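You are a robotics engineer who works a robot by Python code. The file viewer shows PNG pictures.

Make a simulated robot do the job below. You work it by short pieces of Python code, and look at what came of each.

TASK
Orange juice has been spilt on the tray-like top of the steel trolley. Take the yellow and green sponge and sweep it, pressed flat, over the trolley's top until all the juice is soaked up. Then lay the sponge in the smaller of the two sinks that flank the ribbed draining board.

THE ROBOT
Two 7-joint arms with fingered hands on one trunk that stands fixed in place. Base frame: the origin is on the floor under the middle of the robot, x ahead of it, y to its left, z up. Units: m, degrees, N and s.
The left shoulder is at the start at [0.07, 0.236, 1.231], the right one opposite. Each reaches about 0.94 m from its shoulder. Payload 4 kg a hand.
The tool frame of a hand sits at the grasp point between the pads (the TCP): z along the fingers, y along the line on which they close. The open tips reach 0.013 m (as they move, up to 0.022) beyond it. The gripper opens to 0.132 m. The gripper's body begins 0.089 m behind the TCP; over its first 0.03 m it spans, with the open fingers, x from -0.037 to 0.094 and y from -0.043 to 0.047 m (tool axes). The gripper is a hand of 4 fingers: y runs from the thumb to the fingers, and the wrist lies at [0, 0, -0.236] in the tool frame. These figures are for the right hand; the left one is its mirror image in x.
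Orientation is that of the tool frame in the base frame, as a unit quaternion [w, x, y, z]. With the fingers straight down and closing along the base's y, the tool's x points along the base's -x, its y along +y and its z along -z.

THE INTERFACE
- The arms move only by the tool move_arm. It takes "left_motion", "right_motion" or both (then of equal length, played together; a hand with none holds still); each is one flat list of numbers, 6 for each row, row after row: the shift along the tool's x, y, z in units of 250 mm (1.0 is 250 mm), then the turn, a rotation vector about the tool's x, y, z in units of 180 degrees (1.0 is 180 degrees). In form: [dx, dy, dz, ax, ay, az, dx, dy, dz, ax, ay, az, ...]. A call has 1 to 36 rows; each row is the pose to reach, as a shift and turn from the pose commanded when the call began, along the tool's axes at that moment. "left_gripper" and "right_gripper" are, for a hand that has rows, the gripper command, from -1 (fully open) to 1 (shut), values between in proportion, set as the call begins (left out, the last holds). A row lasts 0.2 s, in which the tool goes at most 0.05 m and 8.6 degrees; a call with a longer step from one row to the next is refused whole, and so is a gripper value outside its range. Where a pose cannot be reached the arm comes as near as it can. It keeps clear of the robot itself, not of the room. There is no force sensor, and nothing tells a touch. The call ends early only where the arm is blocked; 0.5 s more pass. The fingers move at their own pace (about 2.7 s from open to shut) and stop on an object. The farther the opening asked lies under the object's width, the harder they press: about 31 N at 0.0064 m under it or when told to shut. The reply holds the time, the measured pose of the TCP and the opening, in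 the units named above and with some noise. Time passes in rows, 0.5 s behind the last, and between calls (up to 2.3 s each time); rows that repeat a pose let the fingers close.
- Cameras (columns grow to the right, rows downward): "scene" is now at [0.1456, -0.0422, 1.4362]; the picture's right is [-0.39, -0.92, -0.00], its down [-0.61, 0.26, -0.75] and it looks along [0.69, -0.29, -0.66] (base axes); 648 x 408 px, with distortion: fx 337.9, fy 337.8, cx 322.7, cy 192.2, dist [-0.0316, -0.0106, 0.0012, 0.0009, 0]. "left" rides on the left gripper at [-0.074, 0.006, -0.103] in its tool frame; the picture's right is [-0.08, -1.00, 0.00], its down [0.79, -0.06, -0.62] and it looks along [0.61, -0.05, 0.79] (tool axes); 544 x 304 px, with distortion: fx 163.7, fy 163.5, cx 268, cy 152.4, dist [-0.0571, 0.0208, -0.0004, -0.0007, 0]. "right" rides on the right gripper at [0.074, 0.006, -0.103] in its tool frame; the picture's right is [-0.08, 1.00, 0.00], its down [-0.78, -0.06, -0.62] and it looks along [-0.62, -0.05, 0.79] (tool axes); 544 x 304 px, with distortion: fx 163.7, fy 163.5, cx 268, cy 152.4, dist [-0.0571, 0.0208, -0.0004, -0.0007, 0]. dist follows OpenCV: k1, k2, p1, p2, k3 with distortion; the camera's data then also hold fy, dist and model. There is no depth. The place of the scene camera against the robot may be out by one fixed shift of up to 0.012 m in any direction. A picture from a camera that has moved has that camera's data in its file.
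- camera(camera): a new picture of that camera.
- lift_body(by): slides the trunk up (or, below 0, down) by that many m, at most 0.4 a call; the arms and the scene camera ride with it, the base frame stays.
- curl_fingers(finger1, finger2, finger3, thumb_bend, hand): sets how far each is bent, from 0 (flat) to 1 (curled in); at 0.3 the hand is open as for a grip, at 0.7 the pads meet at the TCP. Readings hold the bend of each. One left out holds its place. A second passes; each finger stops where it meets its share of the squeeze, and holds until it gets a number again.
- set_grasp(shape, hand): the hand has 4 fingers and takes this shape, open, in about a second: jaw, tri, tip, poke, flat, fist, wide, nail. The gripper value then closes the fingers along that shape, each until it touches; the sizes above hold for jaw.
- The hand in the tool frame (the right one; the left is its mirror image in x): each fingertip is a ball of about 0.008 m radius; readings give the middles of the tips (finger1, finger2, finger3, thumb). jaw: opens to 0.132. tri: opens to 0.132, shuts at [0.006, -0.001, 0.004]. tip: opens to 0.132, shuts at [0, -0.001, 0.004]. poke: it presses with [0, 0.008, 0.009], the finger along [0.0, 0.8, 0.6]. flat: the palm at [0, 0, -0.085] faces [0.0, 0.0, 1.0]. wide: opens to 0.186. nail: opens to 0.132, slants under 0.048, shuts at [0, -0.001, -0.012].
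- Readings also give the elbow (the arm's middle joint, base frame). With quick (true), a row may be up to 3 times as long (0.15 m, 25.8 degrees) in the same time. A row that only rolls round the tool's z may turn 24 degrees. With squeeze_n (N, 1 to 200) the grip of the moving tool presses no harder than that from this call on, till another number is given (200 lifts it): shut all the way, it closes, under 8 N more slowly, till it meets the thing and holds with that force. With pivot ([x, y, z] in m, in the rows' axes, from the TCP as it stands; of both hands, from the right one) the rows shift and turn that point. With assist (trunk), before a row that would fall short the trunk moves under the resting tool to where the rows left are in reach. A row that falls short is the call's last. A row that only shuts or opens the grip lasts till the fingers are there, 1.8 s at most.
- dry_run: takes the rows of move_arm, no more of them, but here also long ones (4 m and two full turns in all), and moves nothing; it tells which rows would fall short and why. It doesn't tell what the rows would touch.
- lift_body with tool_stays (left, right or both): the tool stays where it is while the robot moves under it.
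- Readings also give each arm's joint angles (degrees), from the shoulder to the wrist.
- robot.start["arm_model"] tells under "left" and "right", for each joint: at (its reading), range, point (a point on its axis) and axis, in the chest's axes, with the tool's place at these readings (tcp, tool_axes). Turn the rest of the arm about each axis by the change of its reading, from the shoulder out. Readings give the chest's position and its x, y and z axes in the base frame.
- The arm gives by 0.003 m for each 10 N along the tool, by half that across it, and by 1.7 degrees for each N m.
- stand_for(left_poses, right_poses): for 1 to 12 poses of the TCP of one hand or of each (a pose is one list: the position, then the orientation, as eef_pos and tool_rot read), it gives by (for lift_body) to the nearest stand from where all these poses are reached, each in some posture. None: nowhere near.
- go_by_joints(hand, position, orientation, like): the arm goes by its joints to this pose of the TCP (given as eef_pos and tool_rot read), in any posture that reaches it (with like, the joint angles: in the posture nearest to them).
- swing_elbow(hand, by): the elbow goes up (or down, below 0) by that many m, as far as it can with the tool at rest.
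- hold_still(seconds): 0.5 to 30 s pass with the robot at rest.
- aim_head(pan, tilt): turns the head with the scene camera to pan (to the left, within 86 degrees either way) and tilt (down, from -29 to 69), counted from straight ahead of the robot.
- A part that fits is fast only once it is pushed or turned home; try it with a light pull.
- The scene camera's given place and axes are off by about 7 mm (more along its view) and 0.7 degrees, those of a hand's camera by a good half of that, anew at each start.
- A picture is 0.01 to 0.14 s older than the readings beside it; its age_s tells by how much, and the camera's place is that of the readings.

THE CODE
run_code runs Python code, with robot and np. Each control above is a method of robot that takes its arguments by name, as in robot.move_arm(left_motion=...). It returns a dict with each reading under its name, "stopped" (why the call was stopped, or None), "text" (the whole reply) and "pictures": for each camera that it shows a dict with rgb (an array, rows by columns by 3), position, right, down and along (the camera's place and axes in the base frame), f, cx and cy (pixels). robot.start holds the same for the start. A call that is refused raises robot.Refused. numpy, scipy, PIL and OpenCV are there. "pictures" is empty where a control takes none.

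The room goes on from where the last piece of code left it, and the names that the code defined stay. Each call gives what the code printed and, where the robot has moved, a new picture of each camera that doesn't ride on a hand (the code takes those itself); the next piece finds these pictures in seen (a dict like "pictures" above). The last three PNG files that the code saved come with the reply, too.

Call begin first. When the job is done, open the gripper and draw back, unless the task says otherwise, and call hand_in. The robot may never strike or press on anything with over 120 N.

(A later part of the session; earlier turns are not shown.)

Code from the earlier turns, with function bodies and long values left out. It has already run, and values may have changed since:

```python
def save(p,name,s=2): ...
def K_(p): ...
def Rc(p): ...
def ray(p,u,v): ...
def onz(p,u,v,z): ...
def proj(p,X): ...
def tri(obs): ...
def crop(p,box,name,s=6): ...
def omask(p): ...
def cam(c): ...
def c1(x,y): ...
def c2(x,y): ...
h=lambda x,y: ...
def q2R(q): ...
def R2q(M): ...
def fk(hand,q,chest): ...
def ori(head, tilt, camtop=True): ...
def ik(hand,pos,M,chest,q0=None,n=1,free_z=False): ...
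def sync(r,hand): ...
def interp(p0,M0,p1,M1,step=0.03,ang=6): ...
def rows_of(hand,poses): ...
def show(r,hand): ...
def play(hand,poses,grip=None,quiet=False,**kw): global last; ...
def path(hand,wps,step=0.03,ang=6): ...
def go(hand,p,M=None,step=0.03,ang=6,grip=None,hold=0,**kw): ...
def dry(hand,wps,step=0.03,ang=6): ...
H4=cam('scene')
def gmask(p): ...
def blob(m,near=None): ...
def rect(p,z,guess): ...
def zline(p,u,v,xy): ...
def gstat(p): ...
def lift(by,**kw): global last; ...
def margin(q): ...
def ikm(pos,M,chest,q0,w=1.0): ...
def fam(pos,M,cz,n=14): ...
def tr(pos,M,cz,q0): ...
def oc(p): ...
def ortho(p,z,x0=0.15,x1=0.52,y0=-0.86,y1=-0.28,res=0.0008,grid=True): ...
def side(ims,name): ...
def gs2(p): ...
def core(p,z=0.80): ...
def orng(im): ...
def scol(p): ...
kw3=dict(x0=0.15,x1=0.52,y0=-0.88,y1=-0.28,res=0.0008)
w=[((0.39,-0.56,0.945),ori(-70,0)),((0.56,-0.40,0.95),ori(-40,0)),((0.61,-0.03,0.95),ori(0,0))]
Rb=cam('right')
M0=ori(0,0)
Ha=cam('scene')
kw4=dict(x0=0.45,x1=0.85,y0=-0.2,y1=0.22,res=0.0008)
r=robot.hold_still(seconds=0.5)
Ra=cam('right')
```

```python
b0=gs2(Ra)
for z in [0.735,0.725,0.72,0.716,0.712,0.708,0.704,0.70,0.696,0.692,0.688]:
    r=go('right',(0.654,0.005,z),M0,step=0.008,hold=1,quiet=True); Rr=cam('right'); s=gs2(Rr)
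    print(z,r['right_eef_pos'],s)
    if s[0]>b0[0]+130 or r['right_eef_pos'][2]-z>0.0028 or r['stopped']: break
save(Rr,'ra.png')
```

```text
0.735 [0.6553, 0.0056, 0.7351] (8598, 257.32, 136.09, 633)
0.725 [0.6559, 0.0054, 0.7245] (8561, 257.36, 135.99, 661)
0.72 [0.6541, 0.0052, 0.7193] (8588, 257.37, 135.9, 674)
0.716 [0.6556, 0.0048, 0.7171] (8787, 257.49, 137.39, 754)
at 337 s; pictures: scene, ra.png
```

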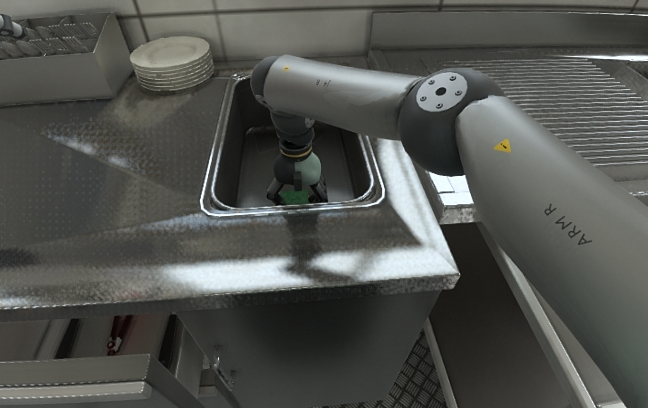

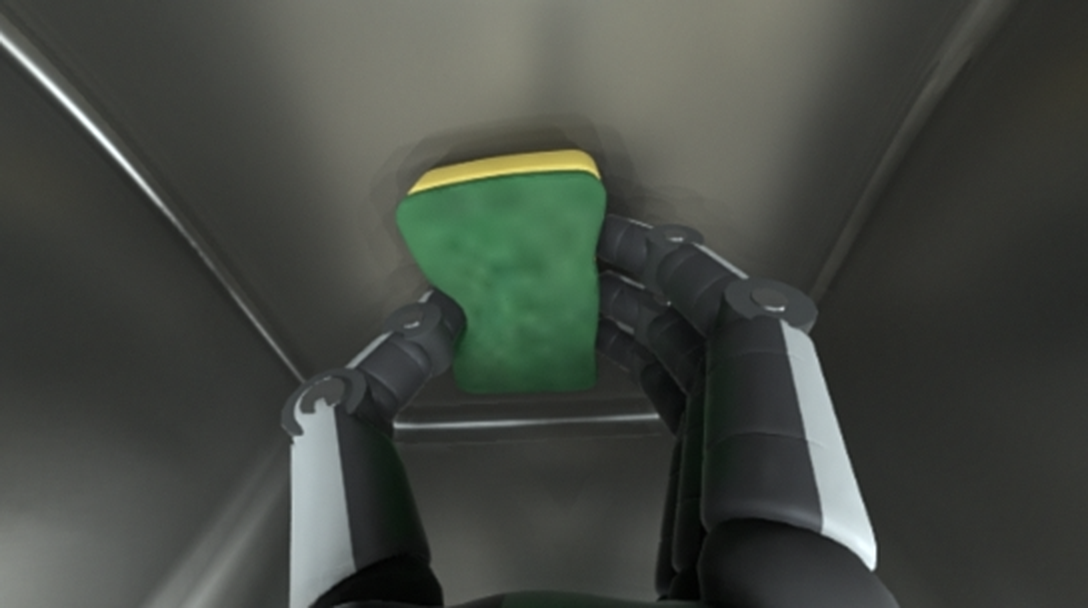

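```python
r=go('right',(0.654,0.005,0.718),M0,hold=1)
r=go('right',(0.654,0.005,0.718),M0,grip=-0.45,hold=7)
r=go('right',(0.654,0.005,0.76),M0,step=0.008,hold=1)
Ra=cam('right'); save(Ra,'ra.png')
r=lift(0.22)
r=go('right',(0.60,-0.06,0.99),M0,step=0.015,grip=-1,hold=3)
Rb=cam('right'); save(Rb,'rb.png')
```

```text
t=337.3 right pos [0.655  0.0051 0.7185] err [0.001  0.0001 0.0005] ang [0. 0. 0.] w 0.0441 q [96.3, -10.0, -121.3, 40.6, -72.3, 28.3, -126.6] elb [0.4048, -0.1502, 1.0851] chestz 1.0641 stopped None
t=339.9 right pos [0.655  0.0051 0.7186] err [0.001  0.0001 0.0006] ang [0. 0. 0.] w 0.0953 q [96.3, -10.0, -121.3, 40.5, -72.3, 28.3, -126.6] elb [0.4048, -0.1502, 1.0851] chestz 1.0641 stopped None
t=341.5 right pos [0.6547 0.0053 0.7603] err [0.0007 0.0003 0.0003] ang [0. 0. 0.] w 0.0953 q [101.6, -9.4, -122.1, 43.7, -73.6, 32.1, -125.3] elb [0.4056, -0.1513, 1.1157] chestz 1.0629 stopped None
t=344.8 right pos [0.6554 0.0055 0.9794] err [ 0.0014  0.0005 -0.0006] ang [-0.   0.1  0. ] w 0.0953 q [102.1, -9.2, -122.5, 44.6, -73.1, 32.6, -124.7] elb [0.4065, -0.1519, 1.336] chestz 1.2808 stopped None
t=346.7 right pos [ 0.6    -0.0601  0.991 ] err [ 0.     -0.0001  0.001 ] ang [0. 0. 0.] w 0.1321 q [107.7, 9.9, -117.0, 77.0, -70.4, 22.1, -113.2] elb [0.4061, -0.268, 1.3749] chestz 1.2832 stopped None
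at 347 s; pictures: scene, ra.png, rb.png
```

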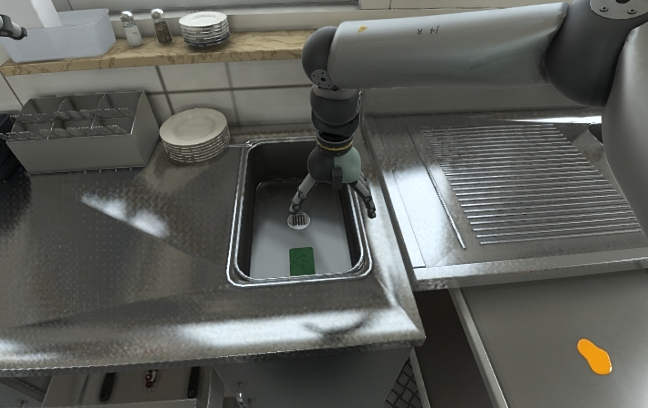

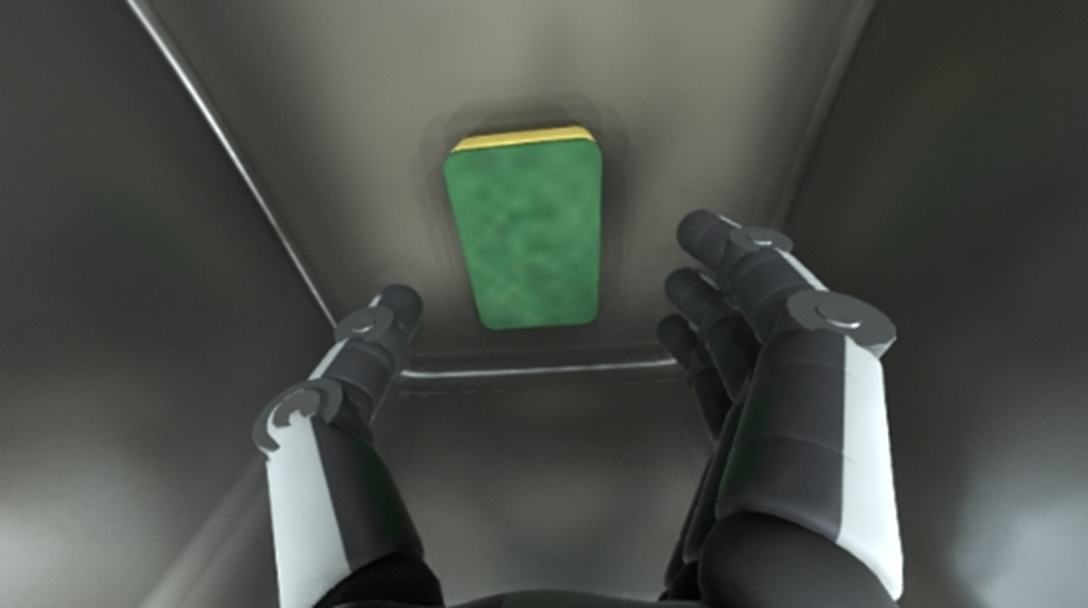

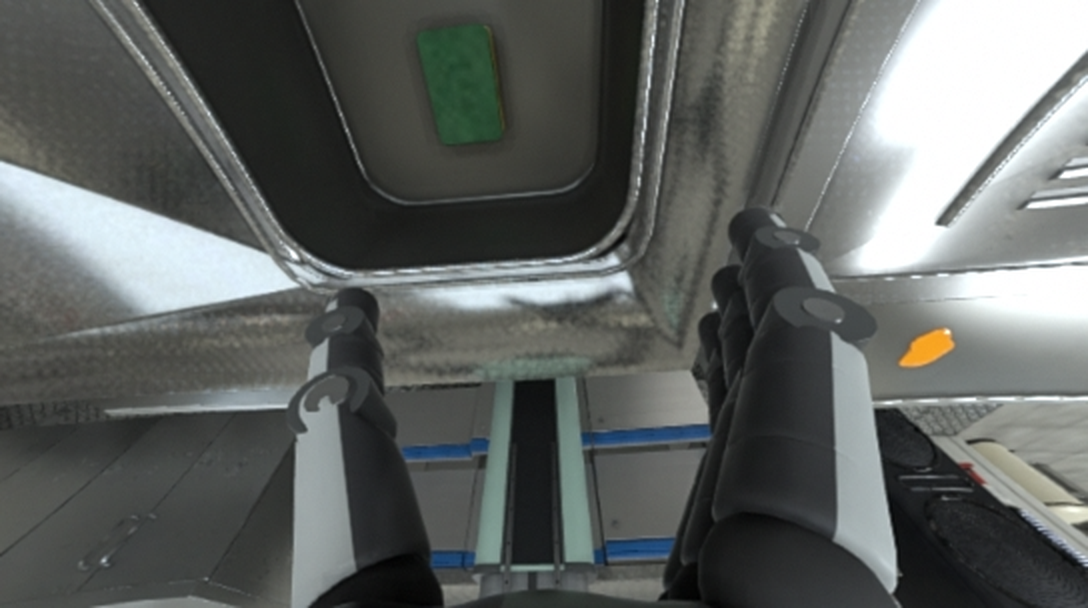

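```python
r=go('right',(0.60,-0.14,1.08),ori(0,15),step=0.02,ang=4)
robot.aim_head(pan=-45,tilt=42); robot.hold_still(seconds=1); F1=cam('scene'); save(F1,'f1.png')
side([ortho(H4,0.812,**kw3),ortho(F1,0.812,**kw3)],'o1.png'); print(core(F1))
robot.aim_head(pan=0,tilt=46)
```

```text
t=348.7 right pos [ 0.5993 -0.1403  1.0808] err [-0.0007 -0.0003  0.0008] ang [0.1 0.1 0. ] w 0.1321 q [119.3, 28.0, -113.8, 100.1, -70.9, 9.5, -109.0] elb [0.3537, -0.3731, 1.4323] chestz 1.2844 stopped None
(np.float64(22.6), array([230., 152.,  26.]))
at 353 s; pictures: scene, f1.png, o1.png
```

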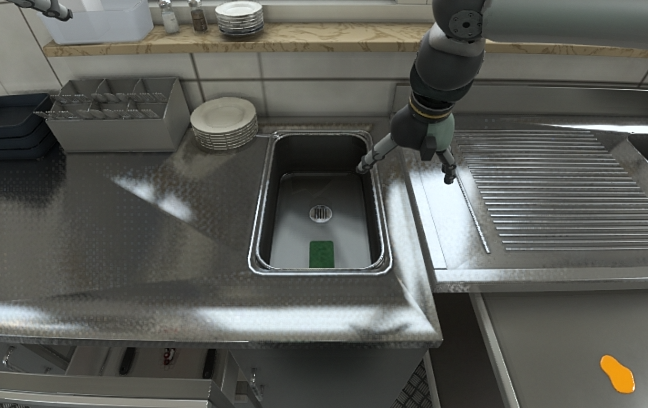

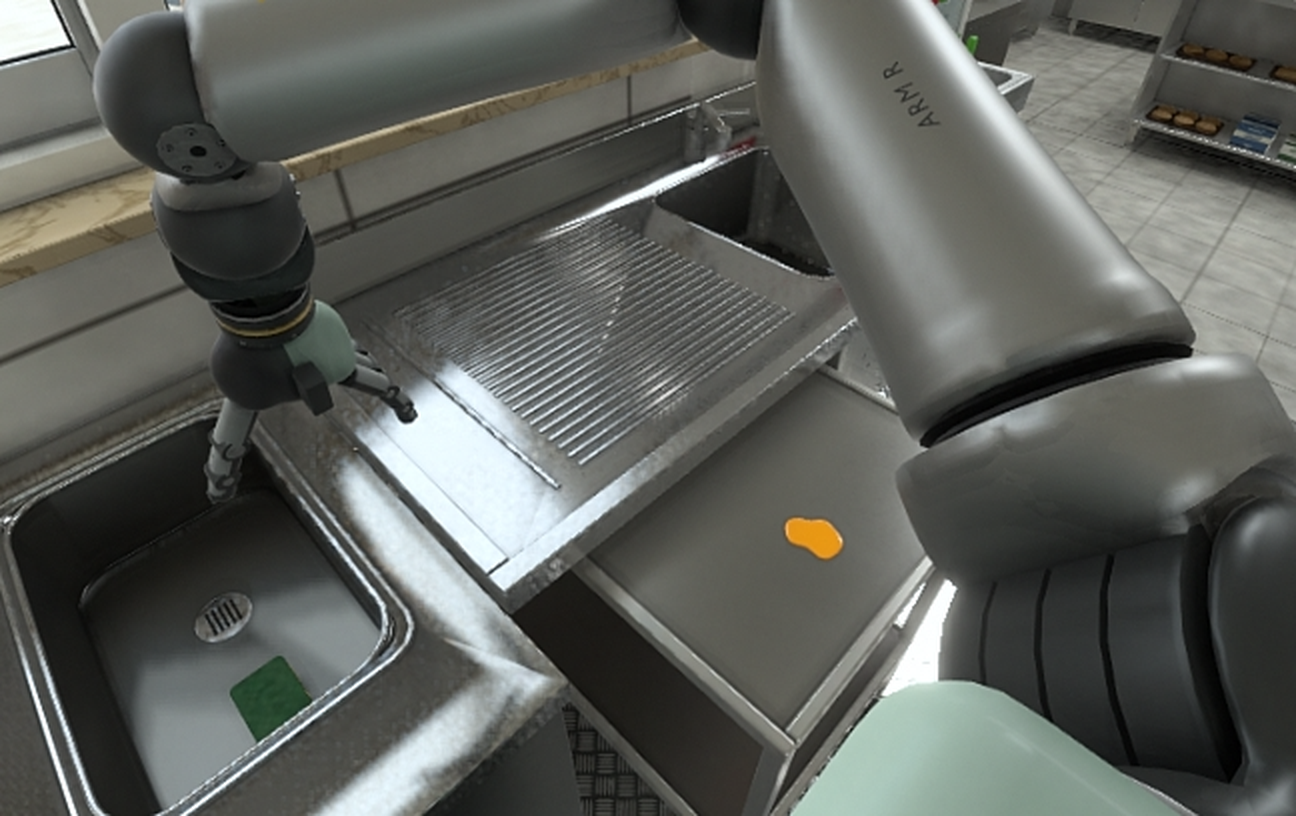

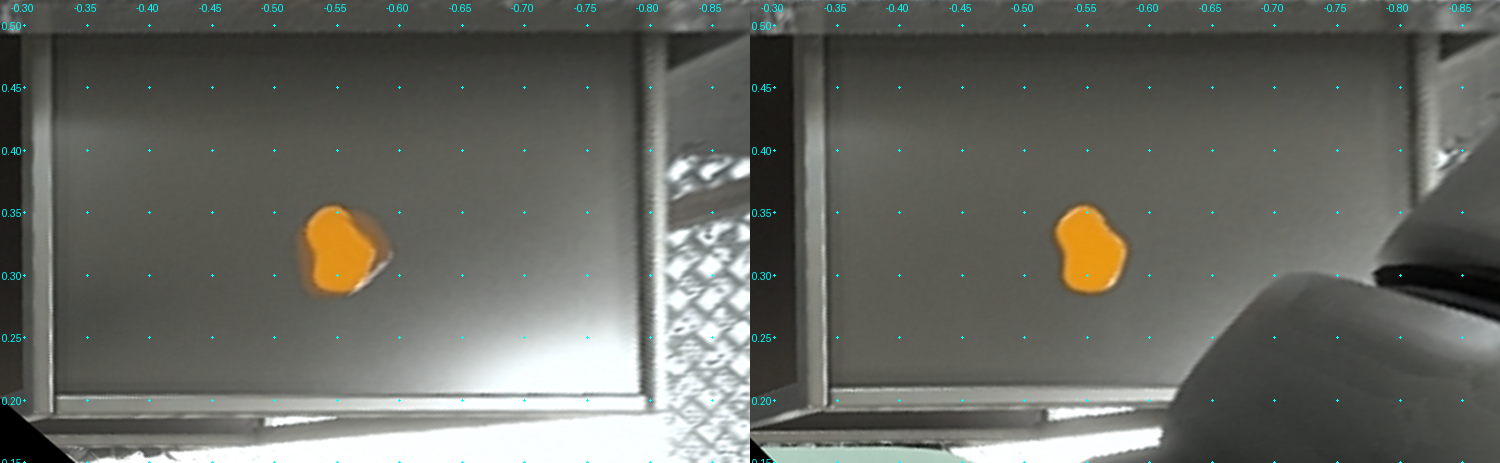

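Request:
hand_in()

```text
Handed in.
```

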